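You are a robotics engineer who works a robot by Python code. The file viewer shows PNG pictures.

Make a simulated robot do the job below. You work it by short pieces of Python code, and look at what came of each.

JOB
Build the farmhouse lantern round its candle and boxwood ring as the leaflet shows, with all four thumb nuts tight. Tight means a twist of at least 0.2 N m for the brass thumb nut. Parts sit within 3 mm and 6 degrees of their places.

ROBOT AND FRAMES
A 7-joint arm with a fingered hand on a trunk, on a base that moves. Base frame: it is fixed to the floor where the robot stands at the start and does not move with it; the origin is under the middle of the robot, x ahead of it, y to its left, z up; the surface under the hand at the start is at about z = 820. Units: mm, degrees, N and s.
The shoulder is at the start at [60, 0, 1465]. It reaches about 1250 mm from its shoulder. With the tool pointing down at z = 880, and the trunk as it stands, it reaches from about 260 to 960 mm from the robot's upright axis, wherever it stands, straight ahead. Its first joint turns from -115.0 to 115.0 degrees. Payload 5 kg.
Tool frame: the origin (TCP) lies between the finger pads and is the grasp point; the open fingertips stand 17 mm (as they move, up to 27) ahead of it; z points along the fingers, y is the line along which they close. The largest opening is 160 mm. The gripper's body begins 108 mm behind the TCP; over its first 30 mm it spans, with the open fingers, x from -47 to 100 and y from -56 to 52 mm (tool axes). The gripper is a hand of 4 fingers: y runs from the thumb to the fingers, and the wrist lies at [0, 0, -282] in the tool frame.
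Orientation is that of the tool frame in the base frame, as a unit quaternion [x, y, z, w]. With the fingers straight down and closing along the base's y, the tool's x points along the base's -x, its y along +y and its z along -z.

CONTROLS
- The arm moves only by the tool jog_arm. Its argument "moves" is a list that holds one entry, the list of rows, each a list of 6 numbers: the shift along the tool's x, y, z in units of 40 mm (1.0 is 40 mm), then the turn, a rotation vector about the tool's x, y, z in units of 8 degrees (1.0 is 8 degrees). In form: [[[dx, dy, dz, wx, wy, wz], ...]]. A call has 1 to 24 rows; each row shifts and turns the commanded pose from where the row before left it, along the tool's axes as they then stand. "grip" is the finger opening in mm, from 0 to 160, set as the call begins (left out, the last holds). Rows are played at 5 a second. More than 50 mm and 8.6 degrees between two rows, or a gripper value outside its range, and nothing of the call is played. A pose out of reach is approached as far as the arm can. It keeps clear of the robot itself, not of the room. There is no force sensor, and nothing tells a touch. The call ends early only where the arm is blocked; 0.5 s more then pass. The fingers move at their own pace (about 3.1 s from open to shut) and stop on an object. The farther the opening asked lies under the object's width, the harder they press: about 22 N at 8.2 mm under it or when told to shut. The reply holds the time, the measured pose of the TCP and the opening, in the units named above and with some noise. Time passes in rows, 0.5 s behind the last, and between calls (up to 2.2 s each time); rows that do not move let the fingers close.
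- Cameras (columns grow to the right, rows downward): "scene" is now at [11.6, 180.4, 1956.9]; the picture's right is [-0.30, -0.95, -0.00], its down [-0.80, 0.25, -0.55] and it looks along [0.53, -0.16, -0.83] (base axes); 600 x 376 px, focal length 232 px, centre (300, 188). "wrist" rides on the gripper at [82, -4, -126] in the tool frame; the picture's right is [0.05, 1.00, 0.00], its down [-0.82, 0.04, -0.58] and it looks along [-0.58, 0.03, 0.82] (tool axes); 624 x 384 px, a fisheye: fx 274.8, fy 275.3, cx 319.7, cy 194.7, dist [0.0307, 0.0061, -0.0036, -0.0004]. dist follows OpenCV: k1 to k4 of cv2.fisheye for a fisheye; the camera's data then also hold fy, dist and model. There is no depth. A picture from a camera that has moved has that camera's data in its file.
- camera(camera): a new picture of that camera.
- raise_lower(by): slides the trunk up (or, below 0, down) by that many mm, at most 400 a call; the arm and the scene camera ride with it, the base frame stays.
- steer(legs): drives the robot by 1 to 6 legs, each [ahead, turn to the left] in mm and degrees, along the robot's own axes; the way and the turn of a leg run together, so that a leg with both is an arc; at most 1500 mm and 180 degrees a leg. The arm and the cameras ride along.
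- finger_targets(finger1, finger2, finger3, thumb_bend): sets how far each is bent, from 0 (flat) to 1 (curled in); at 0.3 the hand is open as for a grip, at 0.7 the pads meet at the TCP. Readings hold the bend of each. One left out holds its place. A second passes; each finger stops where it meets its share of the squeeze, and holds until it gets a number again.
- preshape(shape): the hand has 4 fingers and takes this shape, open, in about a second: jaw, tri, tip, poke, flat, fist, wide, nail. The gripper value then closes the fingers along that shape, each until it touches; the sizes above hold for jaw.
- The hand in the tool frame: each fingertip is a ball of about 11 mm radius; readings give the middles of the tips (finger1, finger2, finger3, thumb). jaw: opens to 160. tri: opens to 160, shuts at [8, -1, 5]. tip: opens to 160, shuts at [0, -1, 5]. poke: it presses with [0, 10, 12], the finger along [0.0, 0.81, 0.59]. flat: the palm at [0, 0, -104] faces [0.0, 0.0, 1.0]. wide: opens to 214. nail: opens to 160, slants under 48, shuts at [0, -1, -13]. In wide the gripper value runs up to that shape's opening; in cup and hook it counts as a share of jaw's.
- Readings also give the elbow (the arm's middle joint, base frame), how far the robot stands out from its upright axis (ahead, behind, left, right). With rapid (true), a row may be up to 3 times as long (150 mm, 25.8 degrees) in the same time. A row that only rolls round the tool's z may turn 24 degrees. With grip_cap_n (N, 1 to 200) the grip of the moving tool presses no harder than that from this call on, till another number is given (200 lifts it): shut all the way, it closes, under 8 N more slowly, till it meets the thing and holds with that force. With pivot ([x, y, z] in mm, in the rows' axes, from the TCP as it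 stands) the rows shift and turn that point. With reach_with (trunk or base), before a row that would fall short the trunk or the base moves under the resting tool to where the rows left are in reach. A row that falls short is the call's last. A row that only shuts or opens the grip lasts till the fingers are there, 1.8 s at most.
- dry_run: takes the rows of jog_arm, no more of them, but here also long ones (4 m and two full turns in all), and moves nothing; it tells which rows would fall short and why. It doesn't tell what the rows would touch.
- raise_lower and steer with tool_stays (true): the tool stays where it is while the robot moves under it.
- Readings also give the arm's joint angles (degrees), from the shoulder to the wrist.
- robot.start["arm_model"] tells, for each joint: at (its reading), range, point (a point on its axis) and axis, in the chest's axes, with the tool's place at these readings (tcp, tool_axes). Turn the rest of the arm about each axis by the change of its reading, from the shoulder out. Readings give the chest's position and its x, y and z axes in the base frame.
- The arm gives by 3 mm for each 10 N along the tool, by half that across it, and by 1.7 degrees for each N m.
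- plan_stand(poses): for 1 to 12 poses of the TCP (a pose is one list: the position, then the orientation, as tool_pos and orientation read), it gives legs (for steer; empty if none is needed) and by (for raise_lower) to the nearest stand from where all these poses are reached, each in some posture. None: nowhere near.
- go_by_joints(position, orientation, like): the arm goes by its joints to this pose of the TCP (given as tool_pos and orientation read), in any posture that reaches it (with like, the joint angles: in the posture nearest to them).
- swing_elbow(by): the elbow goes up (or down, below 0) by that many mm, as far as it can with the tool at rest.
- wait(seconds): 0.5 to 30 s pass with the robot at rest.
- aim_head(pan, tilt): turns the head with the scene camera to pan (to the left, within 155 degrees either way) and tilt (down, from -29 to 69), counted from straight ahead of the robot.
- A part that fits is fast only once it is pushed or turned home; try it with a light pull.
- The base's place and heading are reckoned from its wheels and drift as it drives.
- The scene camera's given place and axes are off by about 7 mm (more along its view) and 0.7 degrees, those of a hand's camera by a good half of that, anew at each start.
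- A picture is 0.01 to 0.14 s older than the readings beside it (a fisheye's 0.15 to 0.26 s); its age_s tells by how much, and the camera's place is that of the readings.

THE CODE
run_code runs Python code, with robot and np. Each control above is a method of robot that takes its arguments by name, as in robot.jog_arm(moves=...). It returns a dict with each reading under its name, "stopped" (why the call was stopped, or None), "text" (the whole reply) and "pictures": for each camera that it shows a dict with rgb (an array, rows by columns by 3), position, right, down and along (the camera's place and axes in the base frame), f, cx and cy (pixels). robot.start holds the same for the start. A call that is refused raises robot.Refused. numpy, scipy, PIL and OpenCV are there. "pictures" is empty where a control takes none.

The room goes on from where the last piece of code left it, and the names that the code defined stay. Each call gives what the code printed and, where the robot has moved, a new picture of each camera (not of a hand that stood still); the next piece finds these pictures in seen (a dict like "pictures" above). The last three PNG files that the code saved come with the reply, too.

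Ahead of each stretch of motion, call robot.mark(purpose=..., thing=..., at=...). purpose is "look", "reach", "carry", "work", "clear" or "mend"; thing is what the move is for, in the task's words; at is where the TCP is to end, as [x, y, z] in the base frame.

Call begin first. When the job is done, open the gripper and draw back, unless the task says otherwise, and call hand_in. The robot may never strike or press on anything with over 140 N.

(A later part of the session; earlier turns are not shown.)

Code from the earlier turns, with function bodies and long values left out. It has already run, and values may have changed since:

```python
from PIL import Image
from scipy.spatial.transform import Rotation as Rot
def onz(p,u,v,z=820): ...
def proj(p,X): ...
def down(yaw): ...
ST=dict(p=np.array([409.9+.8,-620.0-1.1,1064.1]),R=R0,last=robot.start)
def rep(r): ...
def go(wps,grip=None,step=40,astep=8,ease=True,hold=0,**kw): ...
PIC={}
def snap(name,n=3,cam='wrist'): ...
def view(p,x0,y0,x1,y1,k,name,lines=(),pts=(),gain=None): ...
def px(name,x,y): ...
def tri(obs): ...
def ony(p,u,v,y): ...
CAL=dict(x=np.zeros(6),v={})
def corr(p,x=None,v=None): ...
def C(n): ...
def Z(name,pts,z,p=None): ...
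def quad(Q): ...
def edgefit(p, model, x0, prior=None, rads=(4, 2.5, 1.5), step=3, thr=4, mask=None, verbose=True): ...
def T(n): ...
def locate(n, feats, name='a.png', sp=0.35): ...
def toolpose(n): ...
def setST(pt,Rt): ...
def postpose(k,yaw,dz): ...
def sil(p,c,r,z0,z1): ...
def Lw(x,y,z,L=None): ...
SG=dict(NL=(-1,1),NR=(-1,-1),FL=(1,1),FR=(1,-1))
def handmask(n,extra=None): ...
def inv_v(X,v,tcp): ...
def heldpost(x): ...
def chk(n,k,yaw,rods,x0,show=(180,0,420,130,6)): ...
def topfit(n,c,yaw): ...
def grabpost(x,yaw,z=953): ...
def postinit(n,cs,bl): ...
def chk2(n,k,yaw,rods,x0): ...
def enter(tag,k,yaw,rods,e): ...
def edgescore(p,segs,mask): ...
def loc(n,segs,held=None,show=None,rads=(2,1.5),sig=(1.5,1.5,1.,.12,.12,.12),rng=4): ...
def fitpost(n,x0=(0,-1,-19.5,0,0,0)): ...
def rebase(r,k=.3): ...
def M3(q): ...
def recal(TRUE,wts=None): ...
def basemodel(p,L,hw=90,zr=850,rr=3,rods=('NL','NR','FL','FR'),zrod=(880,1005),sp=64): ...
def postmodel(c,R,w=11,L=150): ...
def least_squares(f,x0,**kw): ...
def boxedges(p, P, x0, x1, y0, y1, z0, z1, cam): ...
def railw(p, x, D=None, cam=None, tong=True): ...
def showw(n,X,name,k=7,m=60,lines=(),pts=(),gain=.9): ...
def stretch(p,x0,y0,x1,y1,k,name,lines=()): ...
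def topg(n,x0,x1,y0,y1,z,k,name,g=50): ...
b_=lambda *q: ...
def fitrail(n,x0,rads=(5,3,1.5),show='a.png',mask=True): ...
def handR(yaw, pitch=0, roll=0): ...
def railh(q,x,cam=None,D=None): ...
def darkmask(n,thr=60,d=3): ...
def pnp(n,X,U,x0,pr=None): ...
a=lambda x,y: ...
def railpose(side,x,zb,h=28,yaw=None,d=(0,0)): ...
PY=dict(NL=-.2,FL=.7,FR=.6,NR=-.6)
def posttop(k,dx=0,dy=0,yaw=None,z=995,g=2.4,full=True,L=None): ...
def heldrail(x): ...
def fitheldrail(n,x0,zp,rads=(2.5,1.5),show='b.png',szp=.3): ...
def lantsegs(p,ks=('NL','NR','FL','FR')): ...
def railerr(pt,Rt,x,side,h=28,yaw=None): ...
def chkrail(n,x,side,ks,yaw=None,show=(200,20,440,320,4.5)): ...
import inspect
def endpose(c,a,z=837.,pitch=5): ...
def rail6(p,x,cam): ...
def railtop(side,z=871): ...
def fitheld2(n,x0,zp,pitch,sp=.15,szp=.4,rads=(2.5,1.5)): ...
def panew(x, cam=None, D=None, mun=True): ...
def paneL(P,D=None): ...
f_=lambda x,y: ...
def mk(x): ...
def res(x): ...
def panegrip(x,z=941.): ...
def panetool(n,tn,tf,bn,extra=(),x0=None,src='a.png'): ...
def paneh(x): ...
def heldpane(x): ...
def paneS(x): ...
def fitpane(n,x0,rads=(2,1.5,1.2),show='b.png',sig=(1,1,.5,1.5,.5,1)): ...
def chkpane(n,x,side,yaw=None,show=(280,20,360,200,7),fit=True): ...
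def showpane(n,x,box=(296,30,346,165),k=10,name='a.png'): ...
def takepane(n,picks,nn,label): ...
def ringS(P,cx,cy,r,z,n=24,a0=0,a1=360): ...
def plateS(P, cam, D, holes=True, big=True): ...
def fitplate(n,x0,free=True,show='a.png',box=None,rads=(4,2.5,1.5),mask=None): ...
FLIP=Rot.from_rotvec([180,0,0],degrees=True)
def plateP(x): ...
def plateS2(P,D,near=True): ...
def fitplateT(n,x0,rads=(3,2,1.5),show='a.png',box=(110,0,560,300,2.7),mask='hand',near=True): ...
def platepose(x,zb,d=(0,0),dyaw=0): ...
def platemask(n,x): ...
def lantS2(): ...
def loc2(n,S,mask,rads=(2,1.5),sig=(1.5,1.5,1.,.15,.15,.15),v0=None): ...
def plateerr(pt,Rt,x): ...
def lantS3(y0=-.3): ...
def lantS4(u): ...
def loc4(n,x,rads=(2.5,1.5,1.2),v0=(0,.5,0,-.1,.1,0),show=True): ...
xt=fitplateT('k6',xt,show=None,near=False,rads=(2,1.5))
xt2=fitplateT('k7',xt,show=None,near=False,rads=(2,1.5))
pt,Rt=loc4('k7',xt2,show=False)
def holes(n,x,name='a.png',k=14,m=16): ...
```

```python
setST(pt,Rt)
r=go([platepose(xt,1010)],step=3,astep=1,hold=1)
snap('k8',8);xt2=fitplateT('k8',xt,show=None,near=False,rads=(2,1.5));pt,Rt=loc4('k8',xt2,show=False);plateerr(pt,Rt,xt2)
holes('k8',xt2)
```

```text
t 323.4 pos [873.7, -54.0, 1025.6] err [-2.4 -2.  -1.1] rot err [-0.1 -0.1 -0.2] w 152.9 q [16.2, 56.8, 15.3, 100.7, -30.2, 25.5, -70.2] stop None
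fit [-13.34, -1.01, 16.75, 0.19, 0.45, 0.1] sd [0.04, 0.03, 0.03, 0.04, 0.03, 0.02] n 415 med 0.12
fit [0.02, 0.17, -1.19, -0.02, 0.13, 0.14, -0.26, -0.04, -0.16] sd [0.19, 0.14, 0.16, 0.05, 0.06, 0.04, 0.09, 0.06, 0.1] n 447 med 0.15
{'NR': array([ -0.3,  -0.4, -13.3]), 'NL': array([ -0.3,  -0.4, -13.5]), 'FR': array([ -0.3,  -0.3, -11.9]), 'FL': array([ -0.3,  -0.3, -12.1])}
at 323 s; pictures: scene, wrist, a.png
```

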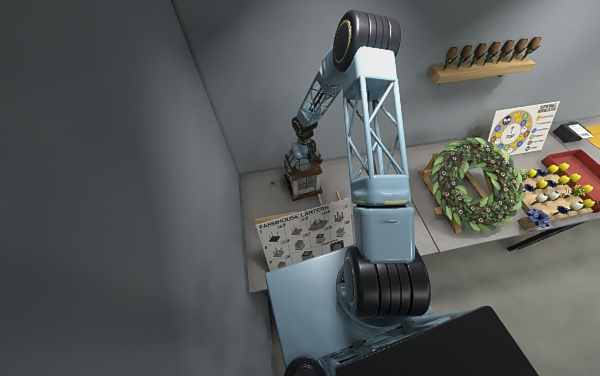

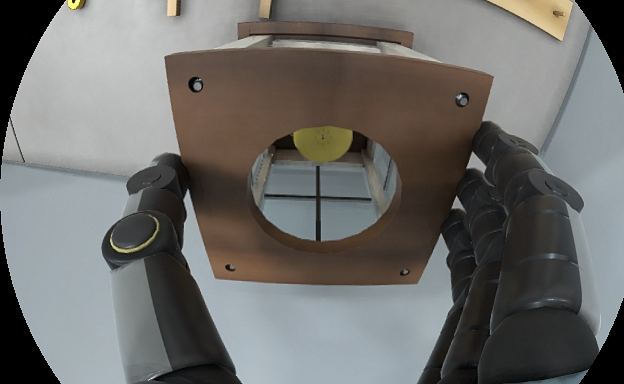

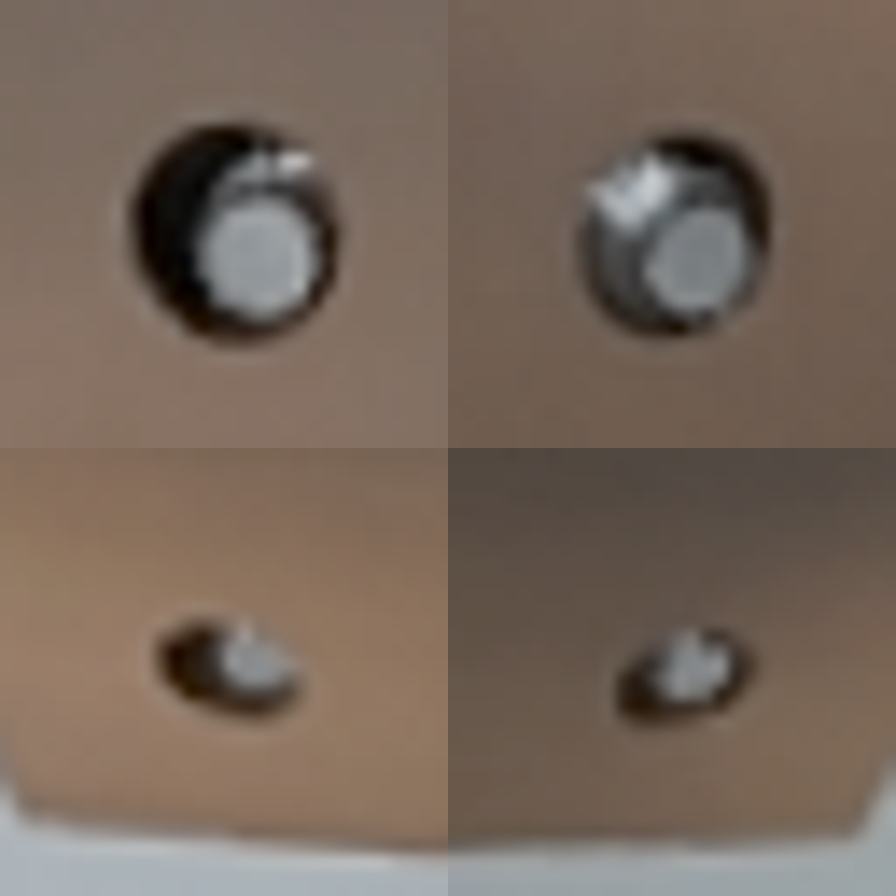

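```python
xt=xt2;setST(pt+[-.45,-.5,0],Rt)
r=go([platepose(xt,1008.5),platepose(xt,1002)],step=3,astep=1,hold=1)
snap('k9',8);xt2=fitplateT('k9',xt,show=None,near=False,rads=(2,1.5));pt,Rt=loc4('k9',xt2,show=False);plateerr(pt,Rt,xt2)
holes('k9',xt2)
```

```text
t 324.5 pos [875.7, -53.0, 1019.4] err [-0.4 -0.9  0.8] rot err [ 0.3  0.4 -0.1] w 152.9 q [16.6, 57.9, 15.9, 99.3, -29.8, 27.0, -70.8] stop None
fit [-13.31, -1.07, 16.9, 0.24, 0.74, 0.15] sd [0.04, 0.03, 0.03, 0.04, 0.03, 0.02] n 390 med 0.11
fit [0.03, 1.7, -1.26, -0.08, 0.04, 0.2, -0.17, -0.04, -0.21] sd [0.17, 0.17, 0.15, 0.06, 0.06, 0.04, 0.1, 0.06, 0.1] n 434 med 0.16
{'NR': array([  1.1,   0.4, -18.6]), 'NL': array([  1. ,   0.4, -18.4]), 'FR': array([  1.1,   0.5, -20.1]), 'FL': array([  1. ,   0.5, -19.9])}
at 325 s; pictures: scene, wrist, a.png
```

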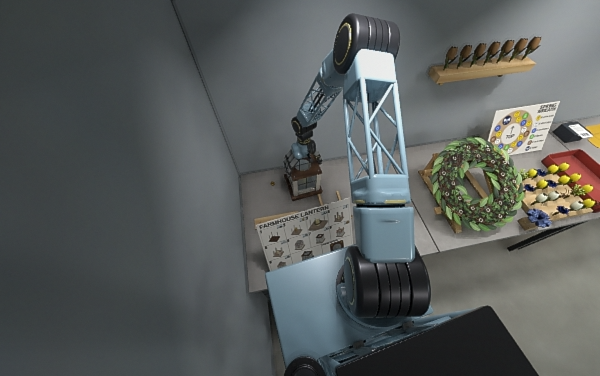

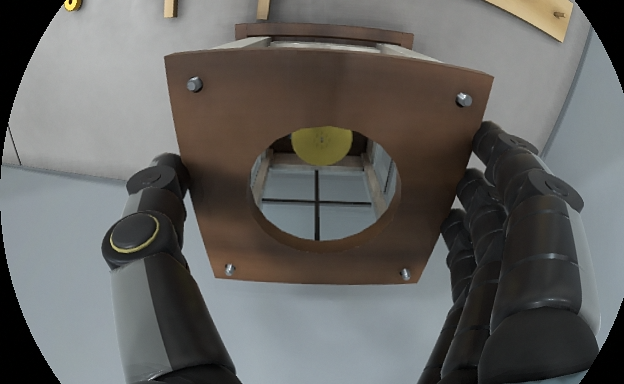

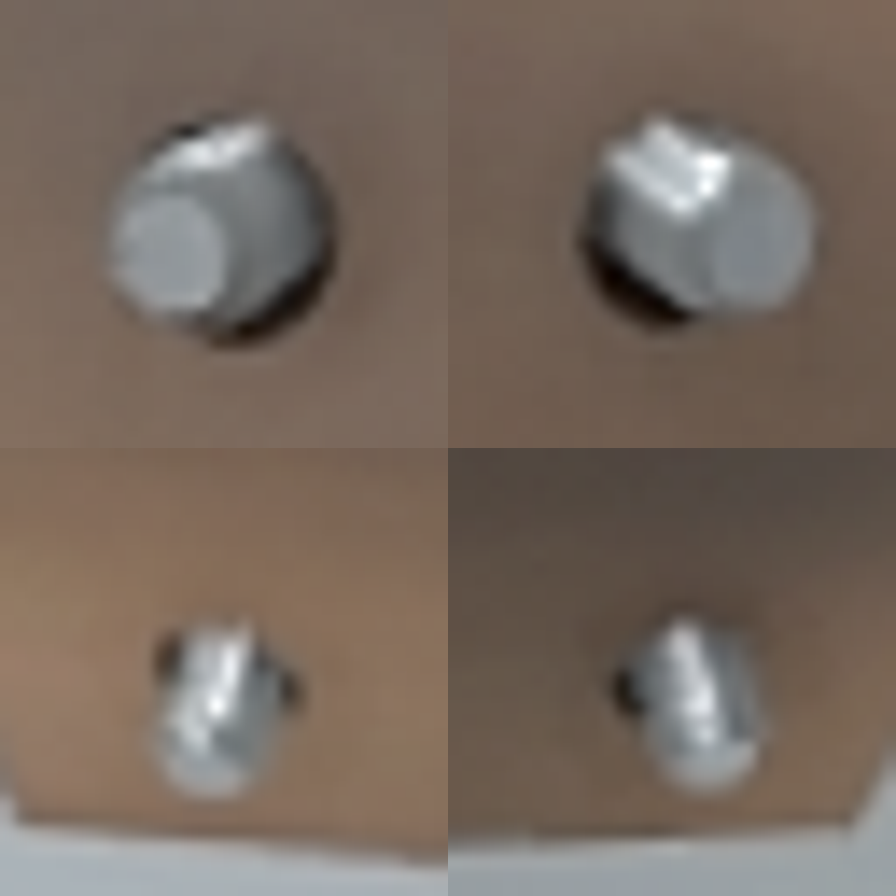

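```python
xt=xt2;setST(pt+[-.4,-.3,0],Rt)
r=go([platepose(xt,995.3)],step=3,astep=1,hold=0)
robot.mark(purpose='clear',thing='top plate',at=[876.,-52.,1060.])
r=robot.jog_arm(moves=[[[0.]*6]*3],grip=160);rep(r);print(r['fingertips'])
snap('k10',8);xt2=fitplateT('k10',xt,show='b.png',near=False,rads=(3,2,1.5));pt,Rt=loc4('k10',xt2,show=False);plateerr(pt,Rt,xt2)
holes('k10',xt2,m=20,k=11)
```

```text
t 325.6 pos [874.4, -51.5, 1012.6] err [-1.6  0.6  0.6] rot err [-0.2 -0.2 -0.1] w 152.9 q [15.8, 58.1, 14.8, 100.1, -30.4, 24.9, -69.9] stop None
t 326.9 pos [874.5, -51.4, 1012.5] err [-1.5  0.7  0.5] rot err [-0.2 -0.2 -0.1] w 157.9 q [15.7, 58.1, 14.8, 100.0, -30.4, 24.9, -69.8] stop None
[[30.3, 89.4, 6.7], [0.3, 90.2, 6.2], [-30.0, 90.3, 5.9], [-0.6, -92.5, 4.1]]
fit [-13.2, -1.29, 18.02, 0.13, 1.0, 0.18] sd [0.04, 0.03, 0.03, 0.05, 0.03, 0.02] n 391 med 0.12
fit [0.43, 0.47, -1.92, -0.15, 0.08, 0.17, 0.09, -0.05, -0.29] sd [0.19, 0.16, 0.16, 0.06, 0.07, 0.04, 0.08, 0.07, 0.1] n 423 med 0.15
{'NR': array([ -0.5,   0.8, -27. ]), 'NL': array([ -0.5,   0.8, -27.5]), 'FR': array([ -0.5,   0.7, -27.2]), 'FL': array([ -0.5,   0.7, -27.6])}
at 327 s; pictures: scene, wrist, b.png, a.png
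```

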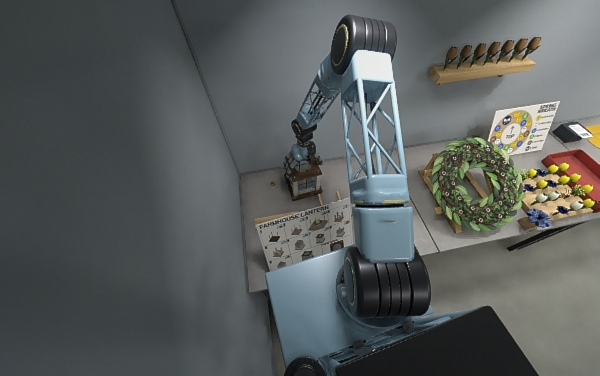

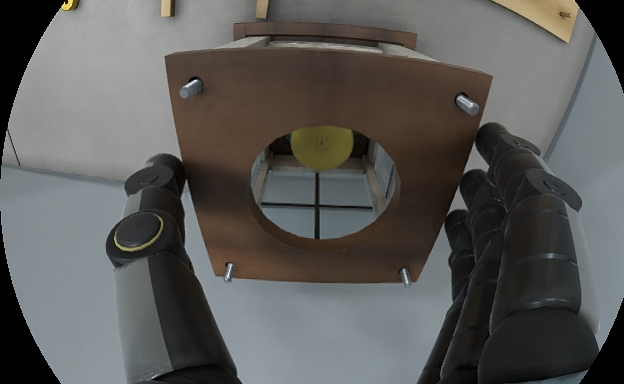

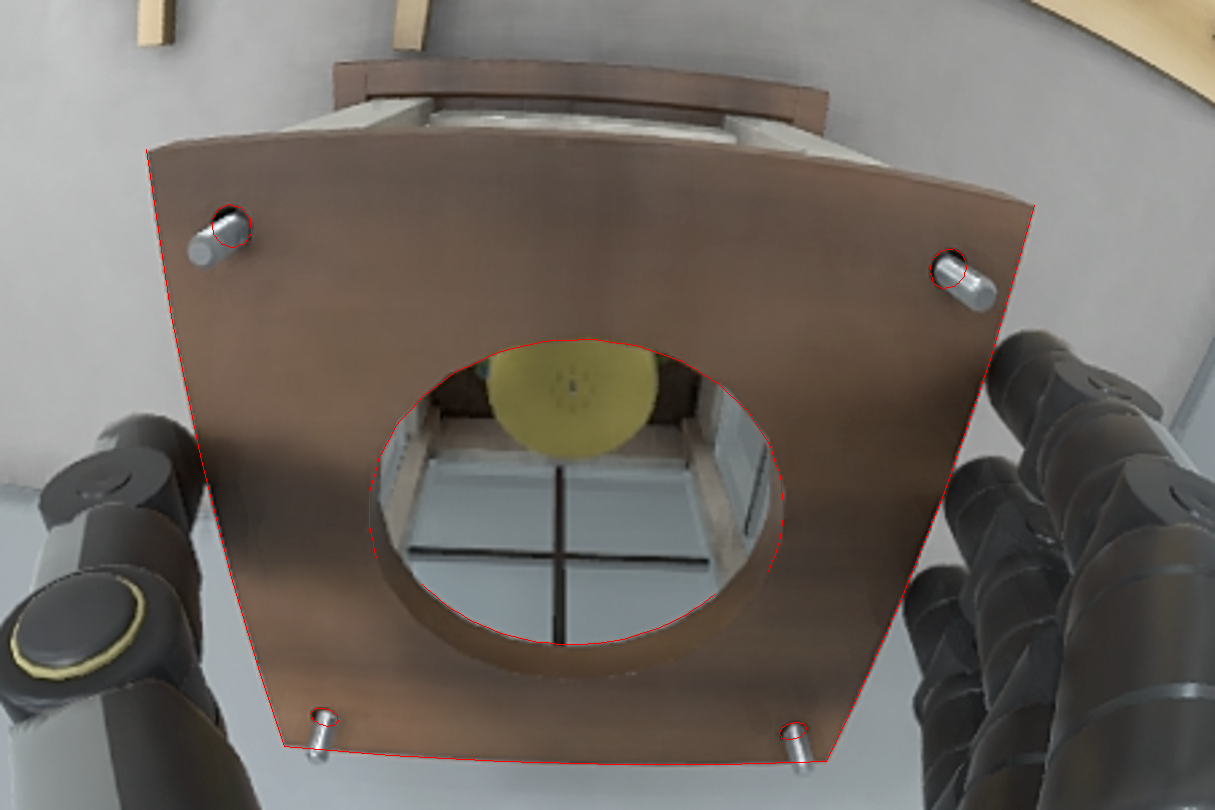

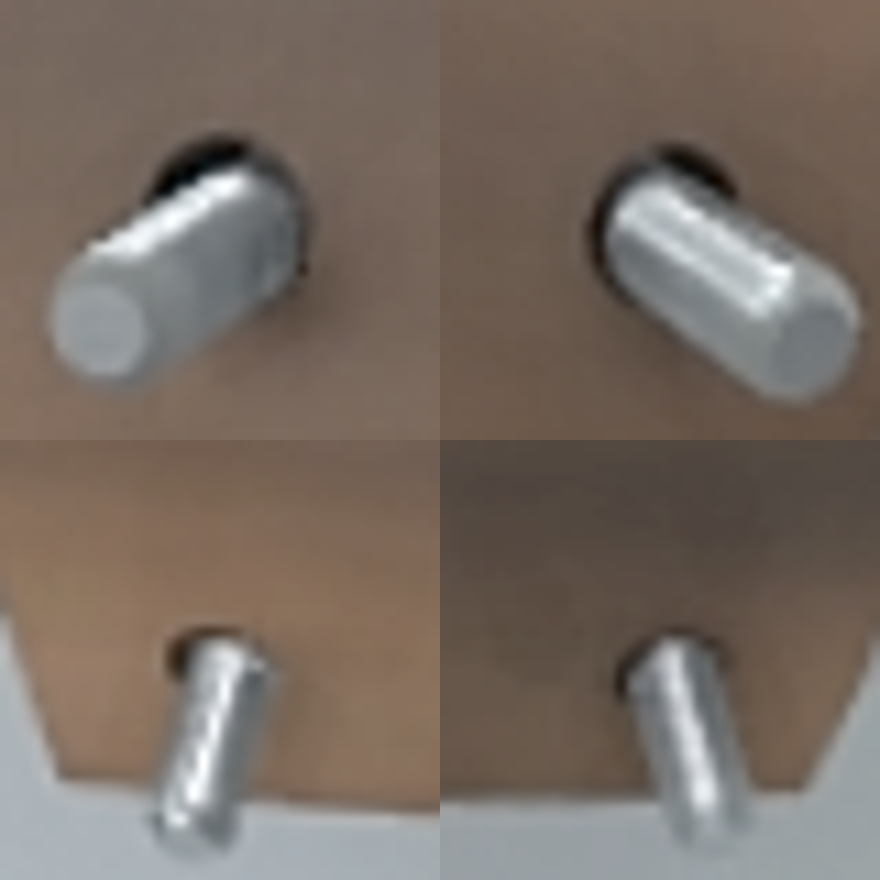

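```python
def crop(n,X,m=22,k=14,gain=.9):
    p=C(n);u,v=np.round(proj(p,X)[0]).astype(int);u=np.clip(u,m,624-m);v=np.clip(v,m,384-m);a=p['rgb'][v-m:v+m,u-m:u+m];a=(255*(a/255.)**gain).astype(np.uint8)
    return np.array(Image.fromarray(a).resize((2*m*k,2*m*k),Image.BICUBIC))
N1,N2,N3,N4=[np.array(v) for v in[(952.4,113.4,828),(731.5,-374.4,828),(554.6,-243.5,828),(612.8,-231.7,828)]]
Image.fromarray(np.vstack([np.hstack([crop('b5',N1,30,10),crop('b7',N1,30,10)]),np.hstack([crop('g2',N2,30,10),crop('h1',N3,30,10)])])).save('a.png')
view(C('g2'),470,0,624,200,6,'b.png',gain=.9)
```

```text
at 327 s; pictures: a.png, b.png
```

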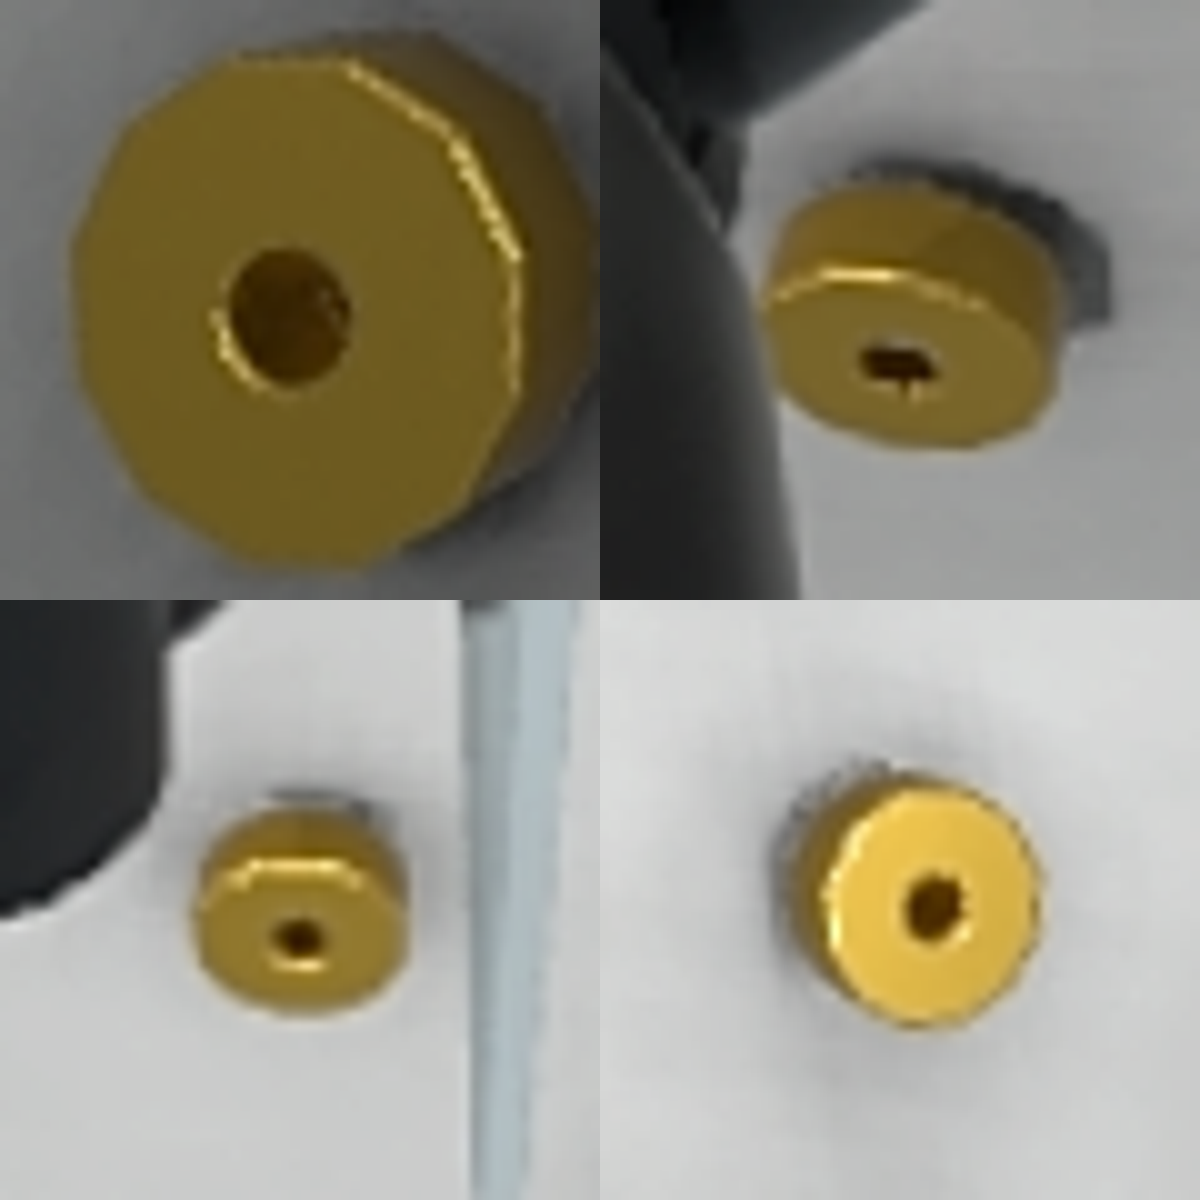

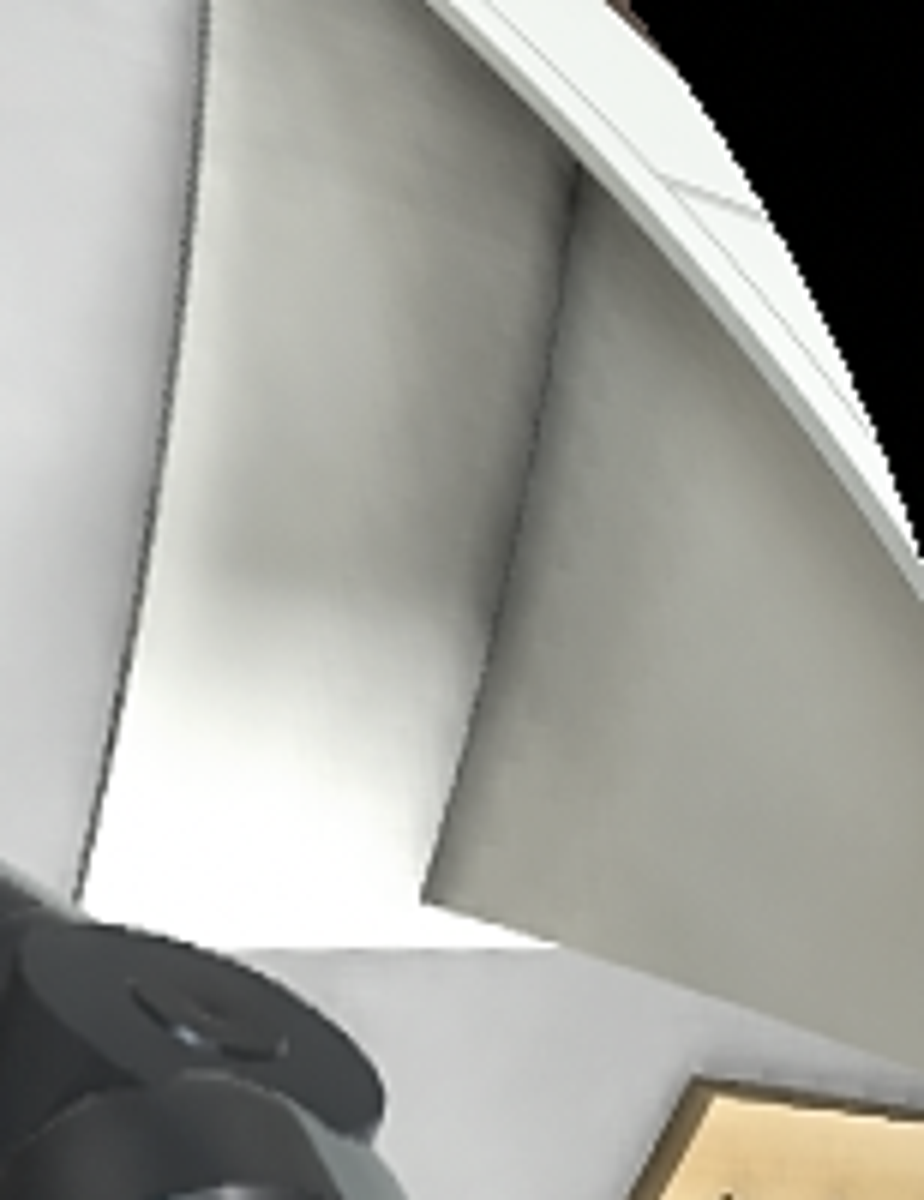

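```python
ND=dict(R=11.9,h=11.,r=3.)
def nutS(P,cam,D,hole=True):
    a=np.degrees(np.arctan2(cam[1],cam[0]))
    S=ringS(P,0,0,D['R']-.3,D['h']-.3,14,a+85,a+275)+ringS(P,0,0,D['R']-.3,.3,12,a-85,a+85)
    if hole:S+=ringS(P,0,0,D['r'],D['h']-.6,10)
    return S
def fitnut(n,x0,z=820,rads=(4,2.5,1.5),free=False,show=None,mask=None):
    p=C(n);x0=np.array(x0,float);cam=p['position']-np.r_[x0[:2],z]
    def md(x):
        c=np.r_[x[:2],z];return nutS(lambda a,b_,h:c+[a,b_,h],cam,dict(R=x[2],h=x[3],r=x[4]) if free else ND)
    x,L=edgefit(p,md,x0,rads=rads,step=1,thr=5,mask=mask)
    if show:showw(n,np.r_[x[:2],z+6],show,k=14,m=34,lines=L)
    return x
for n,N in(('b5',N1),('b7',N1),('b4',N1),('b6',N1),('g2',N2),('g1',N2),('h1',N3),('g1',N3),('h3',N4),('i1',N4)):
    try:
        print(n,end=' ');x=fitnut(n,np.r_[N[:2],11.9,11,3],free=True,rads=(6,4,2.5,1.5),show='a.png' if n=='b7' else None)
    except Exception as e:print(e)
p=C('g2')
print([onz(p,*px('b.png',*uv),823) for uv in[(208,10),(160,500),(80,900),(400,947)]])
print([ony(p,*px('b.png',*uv),-185) for uv in[(440,5),(700,270),(915,585)]])
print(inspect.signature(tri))
```

```text
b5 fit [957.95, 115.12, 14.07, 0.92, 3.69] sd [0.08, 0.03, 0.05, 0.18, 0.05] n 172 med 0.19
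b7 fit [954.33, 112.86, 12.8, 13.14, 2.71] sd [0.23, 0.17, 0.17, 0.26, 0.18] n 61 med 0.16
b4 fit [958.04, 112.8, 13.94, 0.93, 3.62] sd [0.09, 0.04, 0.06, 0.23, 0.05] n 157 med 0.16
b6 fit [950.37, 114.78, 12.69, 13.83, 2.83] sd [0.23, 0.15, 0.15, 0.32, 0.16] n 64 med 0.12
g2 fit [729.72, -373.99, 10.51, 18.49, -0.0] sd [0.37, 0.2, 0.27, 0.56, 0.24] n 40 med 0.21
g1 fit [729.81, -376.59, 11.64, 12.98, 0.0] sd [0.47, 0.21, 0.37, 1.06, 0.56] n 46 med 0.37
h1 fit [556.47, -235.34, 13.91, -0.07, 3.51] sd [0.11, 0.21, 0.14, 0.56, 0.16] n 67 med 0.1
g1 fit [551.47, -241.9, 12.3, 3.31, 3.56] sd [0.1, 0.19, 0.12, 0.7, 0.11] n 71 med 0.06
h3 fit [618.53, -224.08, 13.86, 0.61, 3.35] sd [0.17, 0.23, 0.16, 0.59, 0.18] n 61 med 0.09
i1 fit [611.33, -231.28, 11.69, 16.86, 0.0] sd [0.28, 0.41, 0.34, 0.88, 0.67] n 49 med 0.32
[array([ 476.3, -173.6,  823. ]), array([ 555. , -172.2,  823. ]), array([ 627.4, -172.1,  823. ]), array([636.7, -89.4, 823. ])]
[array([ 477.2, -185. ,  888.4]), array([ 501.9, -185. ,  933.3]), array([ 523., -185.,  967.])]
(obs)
at 327 s; pictures: a.png
```

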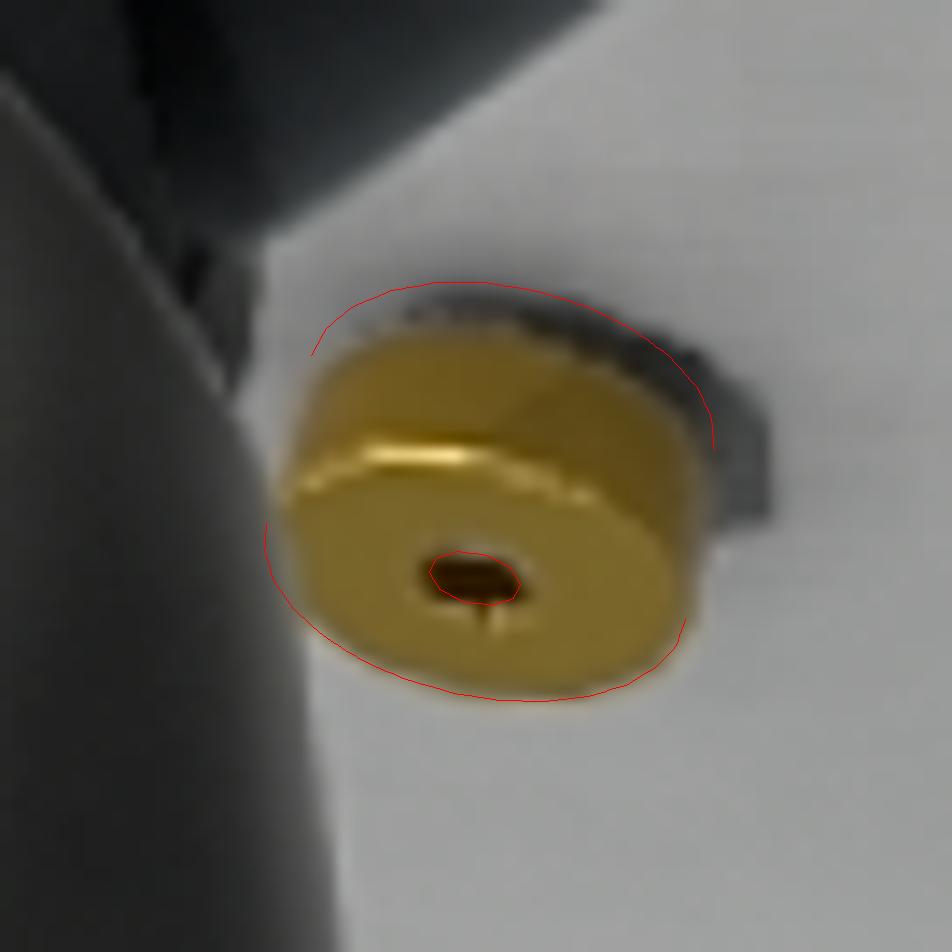

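```python
def brass(p):
    q=dict(p);a=p['rgb'].astype(float);s=(a[...,0]*.5+a[...,1]*.5-a[...,2])/(a.sum(2)/3+25)
    q['rgb']=np.repeat((np.clip(s/.55,0,1)*255).astype(np.uint8)[...,None],3,2);return q
def fitnut(n,x0,z=820,rads=(6,4,2.5,1.5),free=False,show=None,mask=None):
    p=brass(C(n));x0=np.array(x0,float);cam=p['position']-np.r_[x0[:2],z]
    def md(x):
        c=np.r_[x[:2],z];return nutS(lambda a,b_,h:c+[a,b_,h],cam,dict(R=x[2],h=x[3]) if free else ND,hole=False)
    x,L=edgefit(p,md,x0,rads=rads,step=1,thr=15,mask=mask)
    if show:showw(n,np.r_[x[:2],z+6],show,k=14,m=34,lines=L)
    return x
for n,N in(('b5',N1),('b7',N1),('b4',N1),('b6',N1),('g2',N2),('g1',N2),('d1',N2),('h1',N3),('g1',N3),('h3',N4),('i1',N4),('j1',N4)):
    try:
        print(n,end=' ');x=fitnut(n,np.r_[N[:2],11.9,10],free=True,show='a.png' if n=='b7' else ('b.png' if n=='b5' else None))
    except Exception as e:print(e)
```

```text
b5 fit [952.73, 113.83, 13.02, 9.58] sd [0.11, 0.05, 0.09, 0.3] n 126 med 0.22
b7 fit [957.28, 111.61, 11.83, 11.48] sd [0.3, 0.18, 0.23, 0.38] n 54 med 0.13
b4 fit [953.39, 111.75, 12.97, 9.62] sd [0.12, 0.05, 0.09, 0.35] n 115 med 0.18
b6 fit [954.07, 112.74, 12.29, 10.48] sd [0.25, 0.17, 0.2, 0.45] n 54 med 0.12
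g2 fit [735.47, -375.52, 12.34, 10.08] sd [0.37, 0.15, 0.26, 0.67] n 42 med 0.1
g1 fit [730.93, -377.05, 12.36, 9.45] sd [0.39, 0.16, 0.28, 0.86] n 40 med 0.11
d1 fit [734.49, -374.07, 10.2, 12.1] sd [0.72, 0.26, 0.42, 0.87] n 26 med 0.15
h1 fit [554.86, -240.24, 12.84, 9.19] sd [0.13, 0.26, 0.18, 0.78] n 52 med 0.09
g1 fit [551.06, -243.12, 13.5, 6.3] sd [0.11, 0.22, 0.16, 0.97] n 61 med 0.07
h3 fit [615.42, -228.61, 12.71, 9.46] sd [0.19, 0.25, 0.2, 0.75] n 52 med 0.11
i1 fit [613.66, -226.81, 12.47, 9.98] sd [0.22, 0.35, 0.28, 0.75] n 44 med 0.08
j1 fit [613.47, -228.37, 12.37, 10.13] sd [0.23, 0.39, 0.3, 0.72] n 37 med 0.06
at 327 s; pictures: b.png, a.png
```

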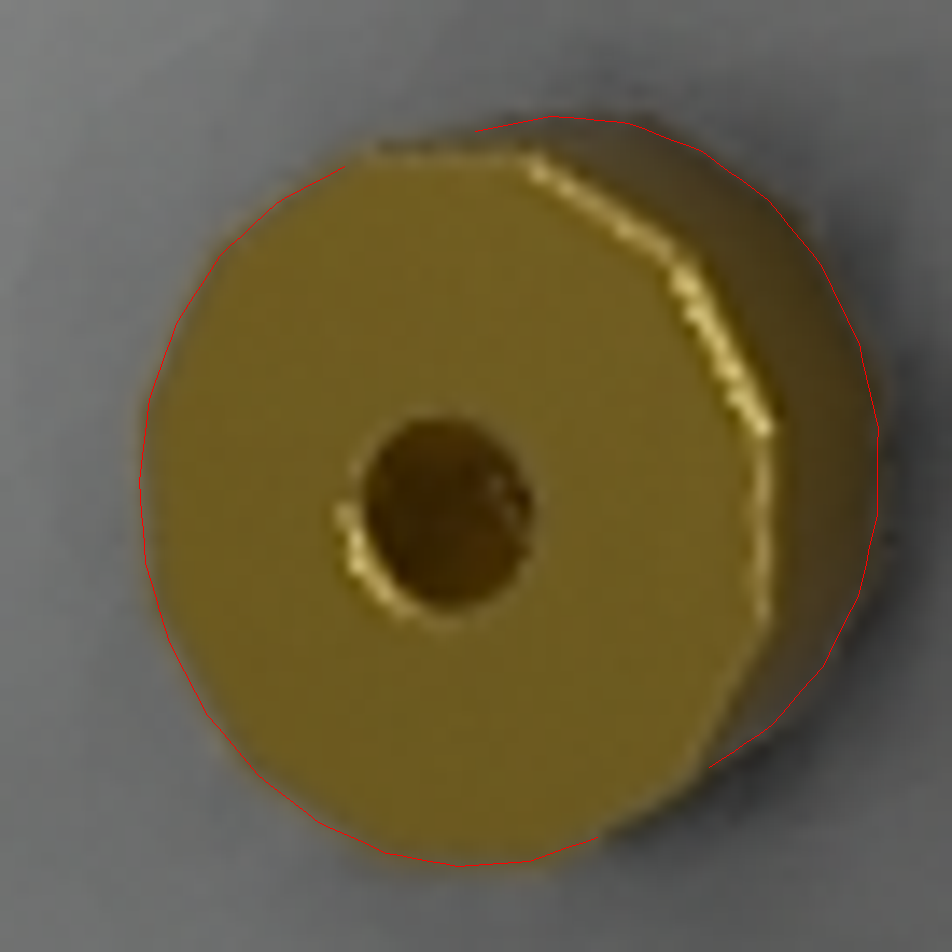

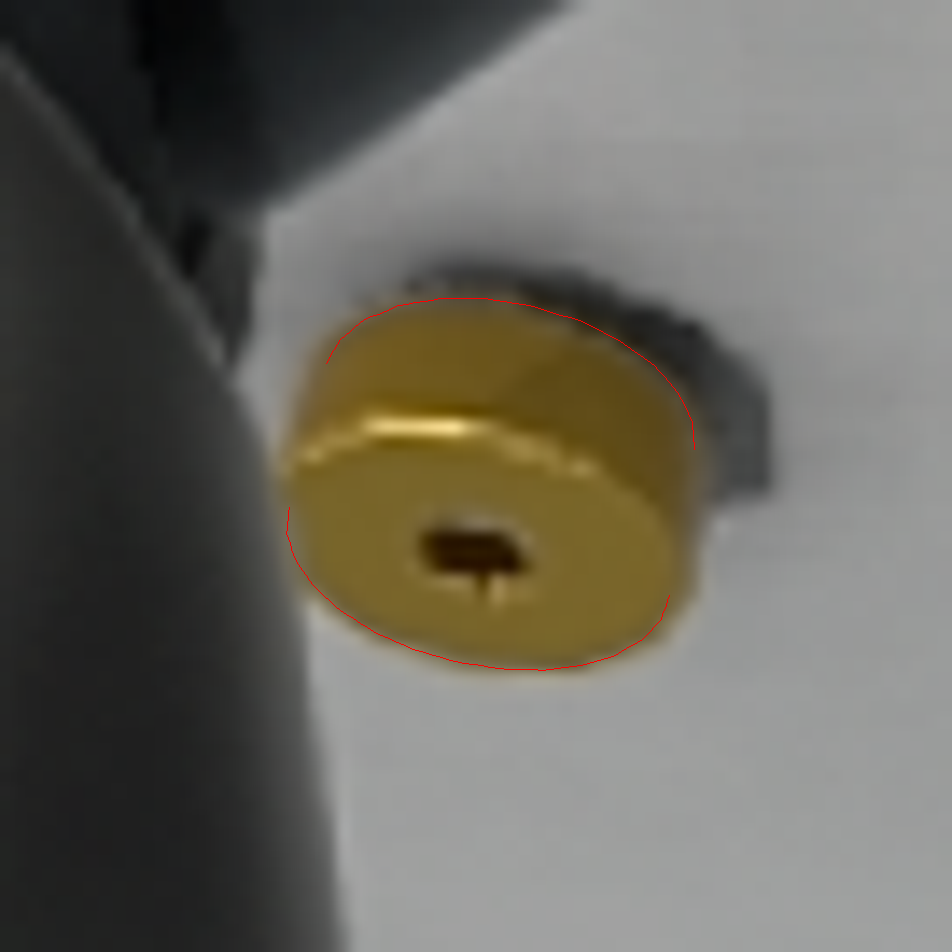

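```python
ND.update(R=12.6,h=10.)
setST(pt,Rt);p0=pt.copy()
go([(p0+[0,0,42],None)],step=22)
robot.mark(purpose='reach',thing='brass thumb nut (first)',at=[953.,114.,836.])
r=go([(np.array([905,30,1060]),down(0)),(np.array([945,130,1045]),down(0)),(np.array([952,134,985]),down(0)),(np.array([953,122,925]),down(0)),(np.array([953,115,872]),down(0))],step=26,grip=40,hold=1)
snap('n1',8);xN=fitnut('n1',[953,113],show='a.png',mask=None);print(r['fingertips'],toolpose('n1')[0])
```

```text
t 328.0 pos [875.4, -51.4, 1055.9] err [-0.2 -0.4  2. ] rot err [ 0.1  0.  -0.1] w 158.3 q [16.9, 54.2, 16.6, 101.5, -29.4, 27.7, -70.6] stop None
t 331.8 pos [952.7, 114.0, 874.4] err [-0.3 -1.   2.4] rot err [ 0.5  0.1 -0.1] w 39.8 q [0.8, 77.4, 14.8, 75.7, -28.3, 30.6, -62.4] stop None
fit [953.31, 113.94] sd [0.06, 0.08] n 96 med 0.51
[[29.9, 31.5, 5.2], [0.4, 30.6, 5.9], [-29.5, 30.9, 7.0], [0.1, -32.2, 3.8]] [951.9 112.5 874.9]
at 332 s; pictures: scene, wrist, a.png
```

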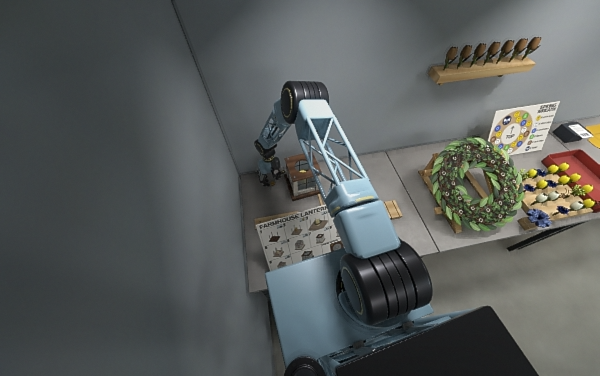

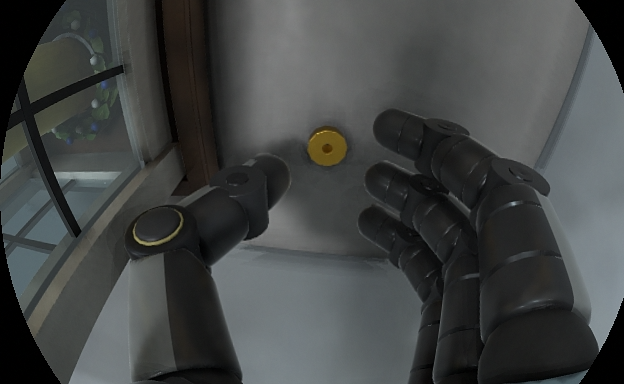

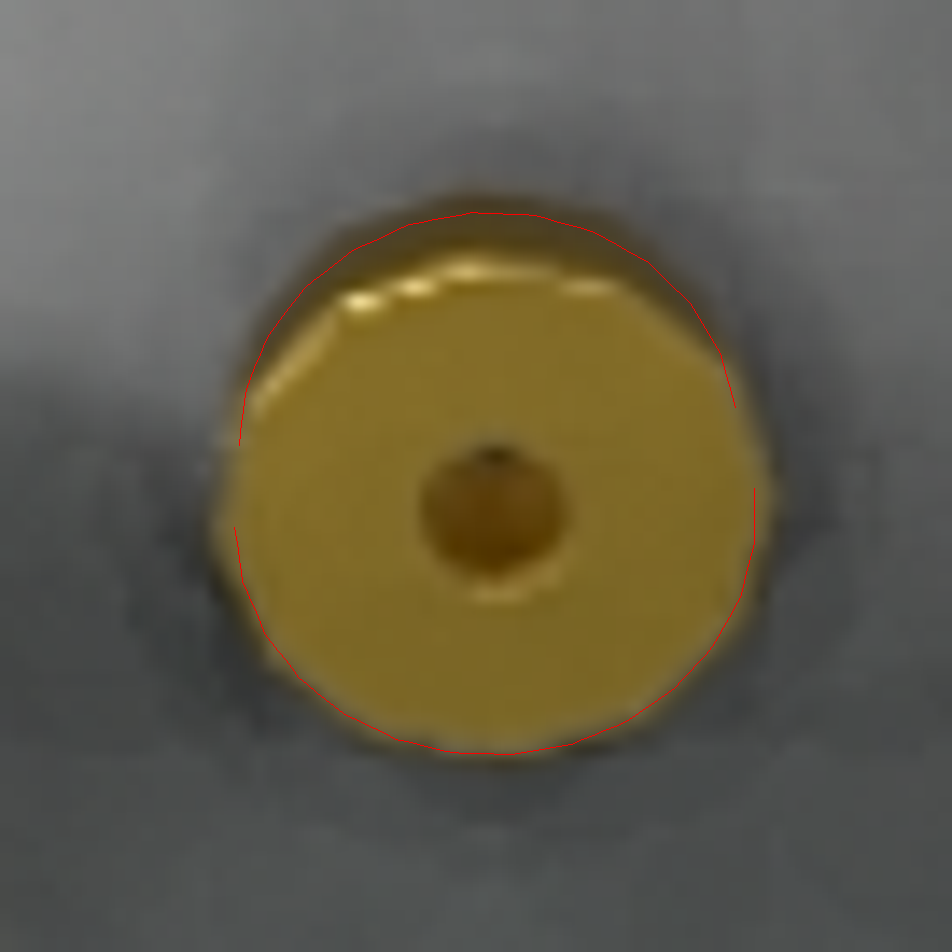

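```python
pt,Rt=toolpose('n1');setST(pt,Rt)
def nutgrip(c,yaw,zc,pitch=0):
    # the middle between thumb and finger 2 at height zc over the nut's axis
    R=handR(yaw,pitch,-2.2);return np.r_[c[:2],zc]-R.apply([0,-1,5]),R
pg,Rg=nutgrip(xN,0,831)
r=go([(pg+[0,0,7],Rg)],step=14,hold=1)
def nutP(x):
    R=Rot.from_rotvec(x[3:6],degrees=True)*FLIP;return (lambda a,b_,z:x[:3]+R.apply([a,b_,z])),R
def fitnutT(n,x0,sig=(5,5,.3,.1,.1),rads=(4,2.5,1.5),show='a.png',mask=None):
    # x0: underside centre in the tool frame + tilt about x,y
    q=T(n);qb=brass(q);x0=np.array(x0[:5],float);P,R=nutP(np.r_[x0,0]);cam=R.inv().apply(q['position']-x0[:3])
    x,L=edgefit(qb,lambda x:nutS(nutP(np.r_[x,0])[0],cam,ND,hole=False),x0,rads=rads,step=1,thr=15,mask=mask,prior=lambda x:(x-x0)/np.array(sig))
    if show:
        u,v=proj(q,x[:3])[0].astype(int);P=nutP(np.r_[x,0])[0];view(q,u-45,v-40,u+45,v+50,11,show,lines=L+ringS(P,0,0,3.3,9.6,12),gain=.8)
    return np.r_[x,0]
ND['R']=13.
snap('n2',8);pt,Rt=toolpose('n2');x0=Rt.inv().apply(np.r_[xN,820]-pt);print(x0)
xn=fitnutT('n2',np.r_[x0,2.2,0],sig=(5,5,.6,.1,.1))
```

```text
t 333.0 pos [953.1, 115.9, 841.8] err [-0.2  1.2 -1.2] rot err [-0.   0.2 -0.2] w 39.8 q [1.8, 81.1, 16.0, 72.5, -28.1, 30.0, -64.1] stop None
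[ 0.9 -2.2 22.5]
fit [1.2, -3.32, 21.0, 2.19, 0.01] sd [0.17, 0.06, 0.3, 0.1, 0.1] n 103 med 0.25
at 333 s; pictures: scene, wrist, a.png
```

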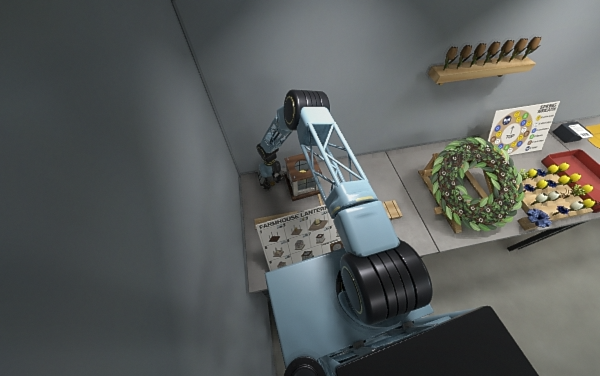

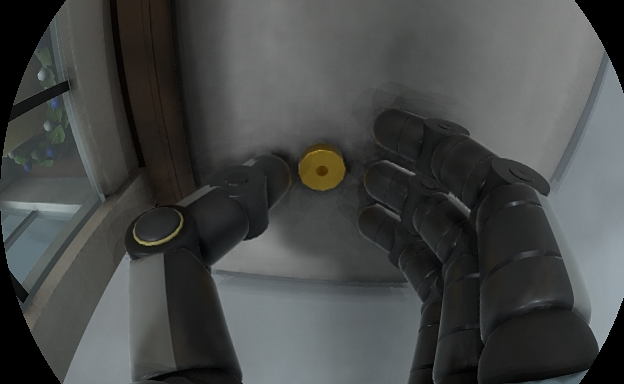

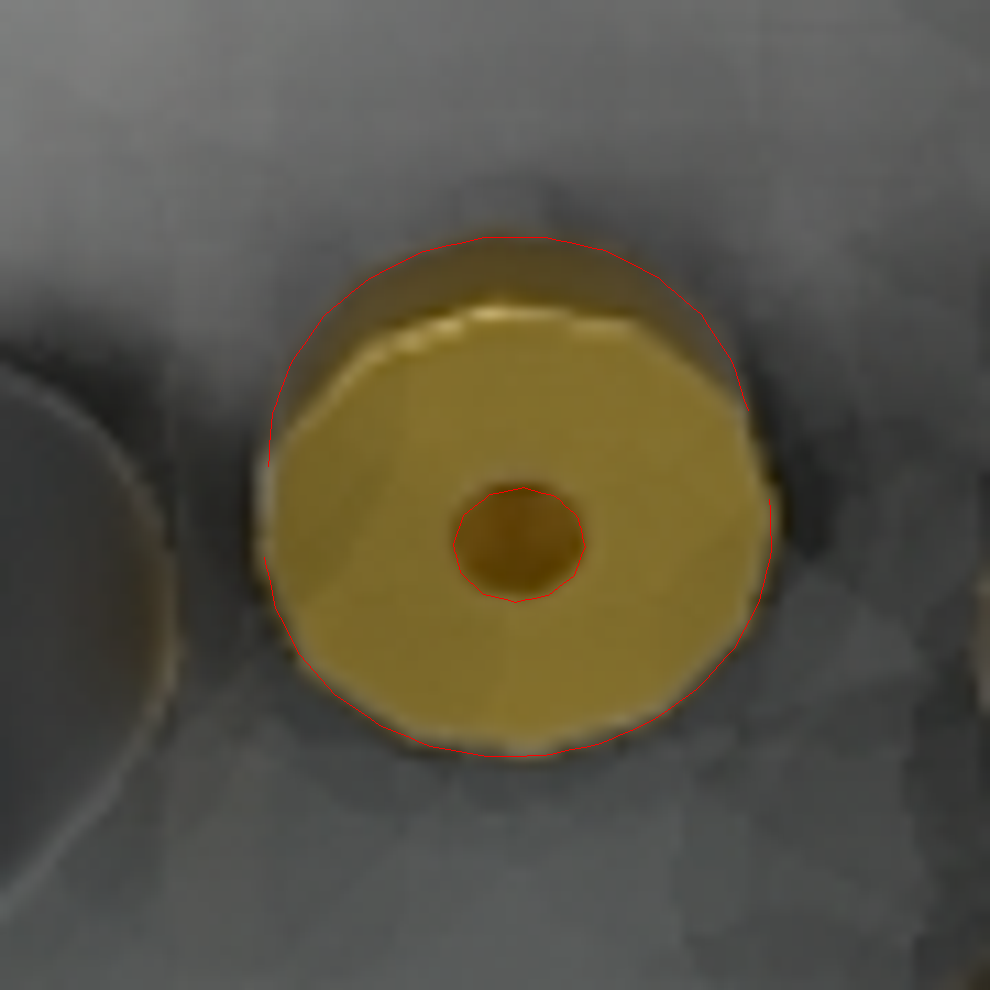

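```python
p1=ST['p']+ST['R'].apply([0.6,-1.9,7.])
r=go([(p1,None)],step=4,hold=0)
r=robot.jog_arm(moves=[[[0.]*6]*7],grip=13);rep(r);print(r['fingertips'])
snap('n3',6);xn=fitnutT('n3',[0,-1.4,15.5,2.2,0],sig=(5,5,.4,.1,.1),show='b.png',mask=handmask('n3') & False)
robot.mark(purpose='carry',thing='brass thumb nut (first) to the near left rod',at=[825.6,11.,1036.])
r=go([(p1+[0,0,24],None)],step=8,hold=1);print(r['fingertips'])
snap('n4',6);xn=fitnutT('n4',xn,sig=(5,5,.4,1,1))
```

```text
t 333.6 pos [952.7, 113.1, 838.9] err [-0.  -0.   2.9] rot err [-0.4  0.1 -0.3] w 39.8 q [1.7, 81.4, 15.6, 72.2, -28.2, 29.9, -64.0] stop None
t 336.3 pos [953.6, 112.8, 839.0] err [ 0.9 -0.3  3. ] rot err [-0.3  0.1 -0.2] w 17.6 q [1.9, 81.5, 15.8, 72.2, -28.3, 29.8, -64.2] stop None
[[30.2, 14.3, 4.8], [0.2, 22.4, 7.1], [-29.9, 12.1, 3.2], [0.1, -19.8, 2.8]]
fit [0.68, 1.41, 18.31, 2.2, -0.01] sd [0.21, 0.08, 0.35, 0.1, 0.1] n 94 med 0.39
t 337.6 pos [954.4, 113.8, 859.1] err [ 1.7  0.7 -0.9] rot err [-0.1  0.2 -0.2] w 16.5 q [2.1, 79.3, 16.1, 74.0, -28.0, 30.2, -64.1] stop None
[[30.0, 13.2, 5.7], [-0.3, 20.5, 6.8], [-29.9, 12.1, 3.2], [0.0, -21.2, 4.3]]
fit [-0.27, 1.54, 20.93, -7.96, -1.74] sd [0.32, 0.08, 0.44, 1.06, 1.63] n 109 med 0.32
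at 338 s; pictures: scene, wrist, b.png, a.png
```

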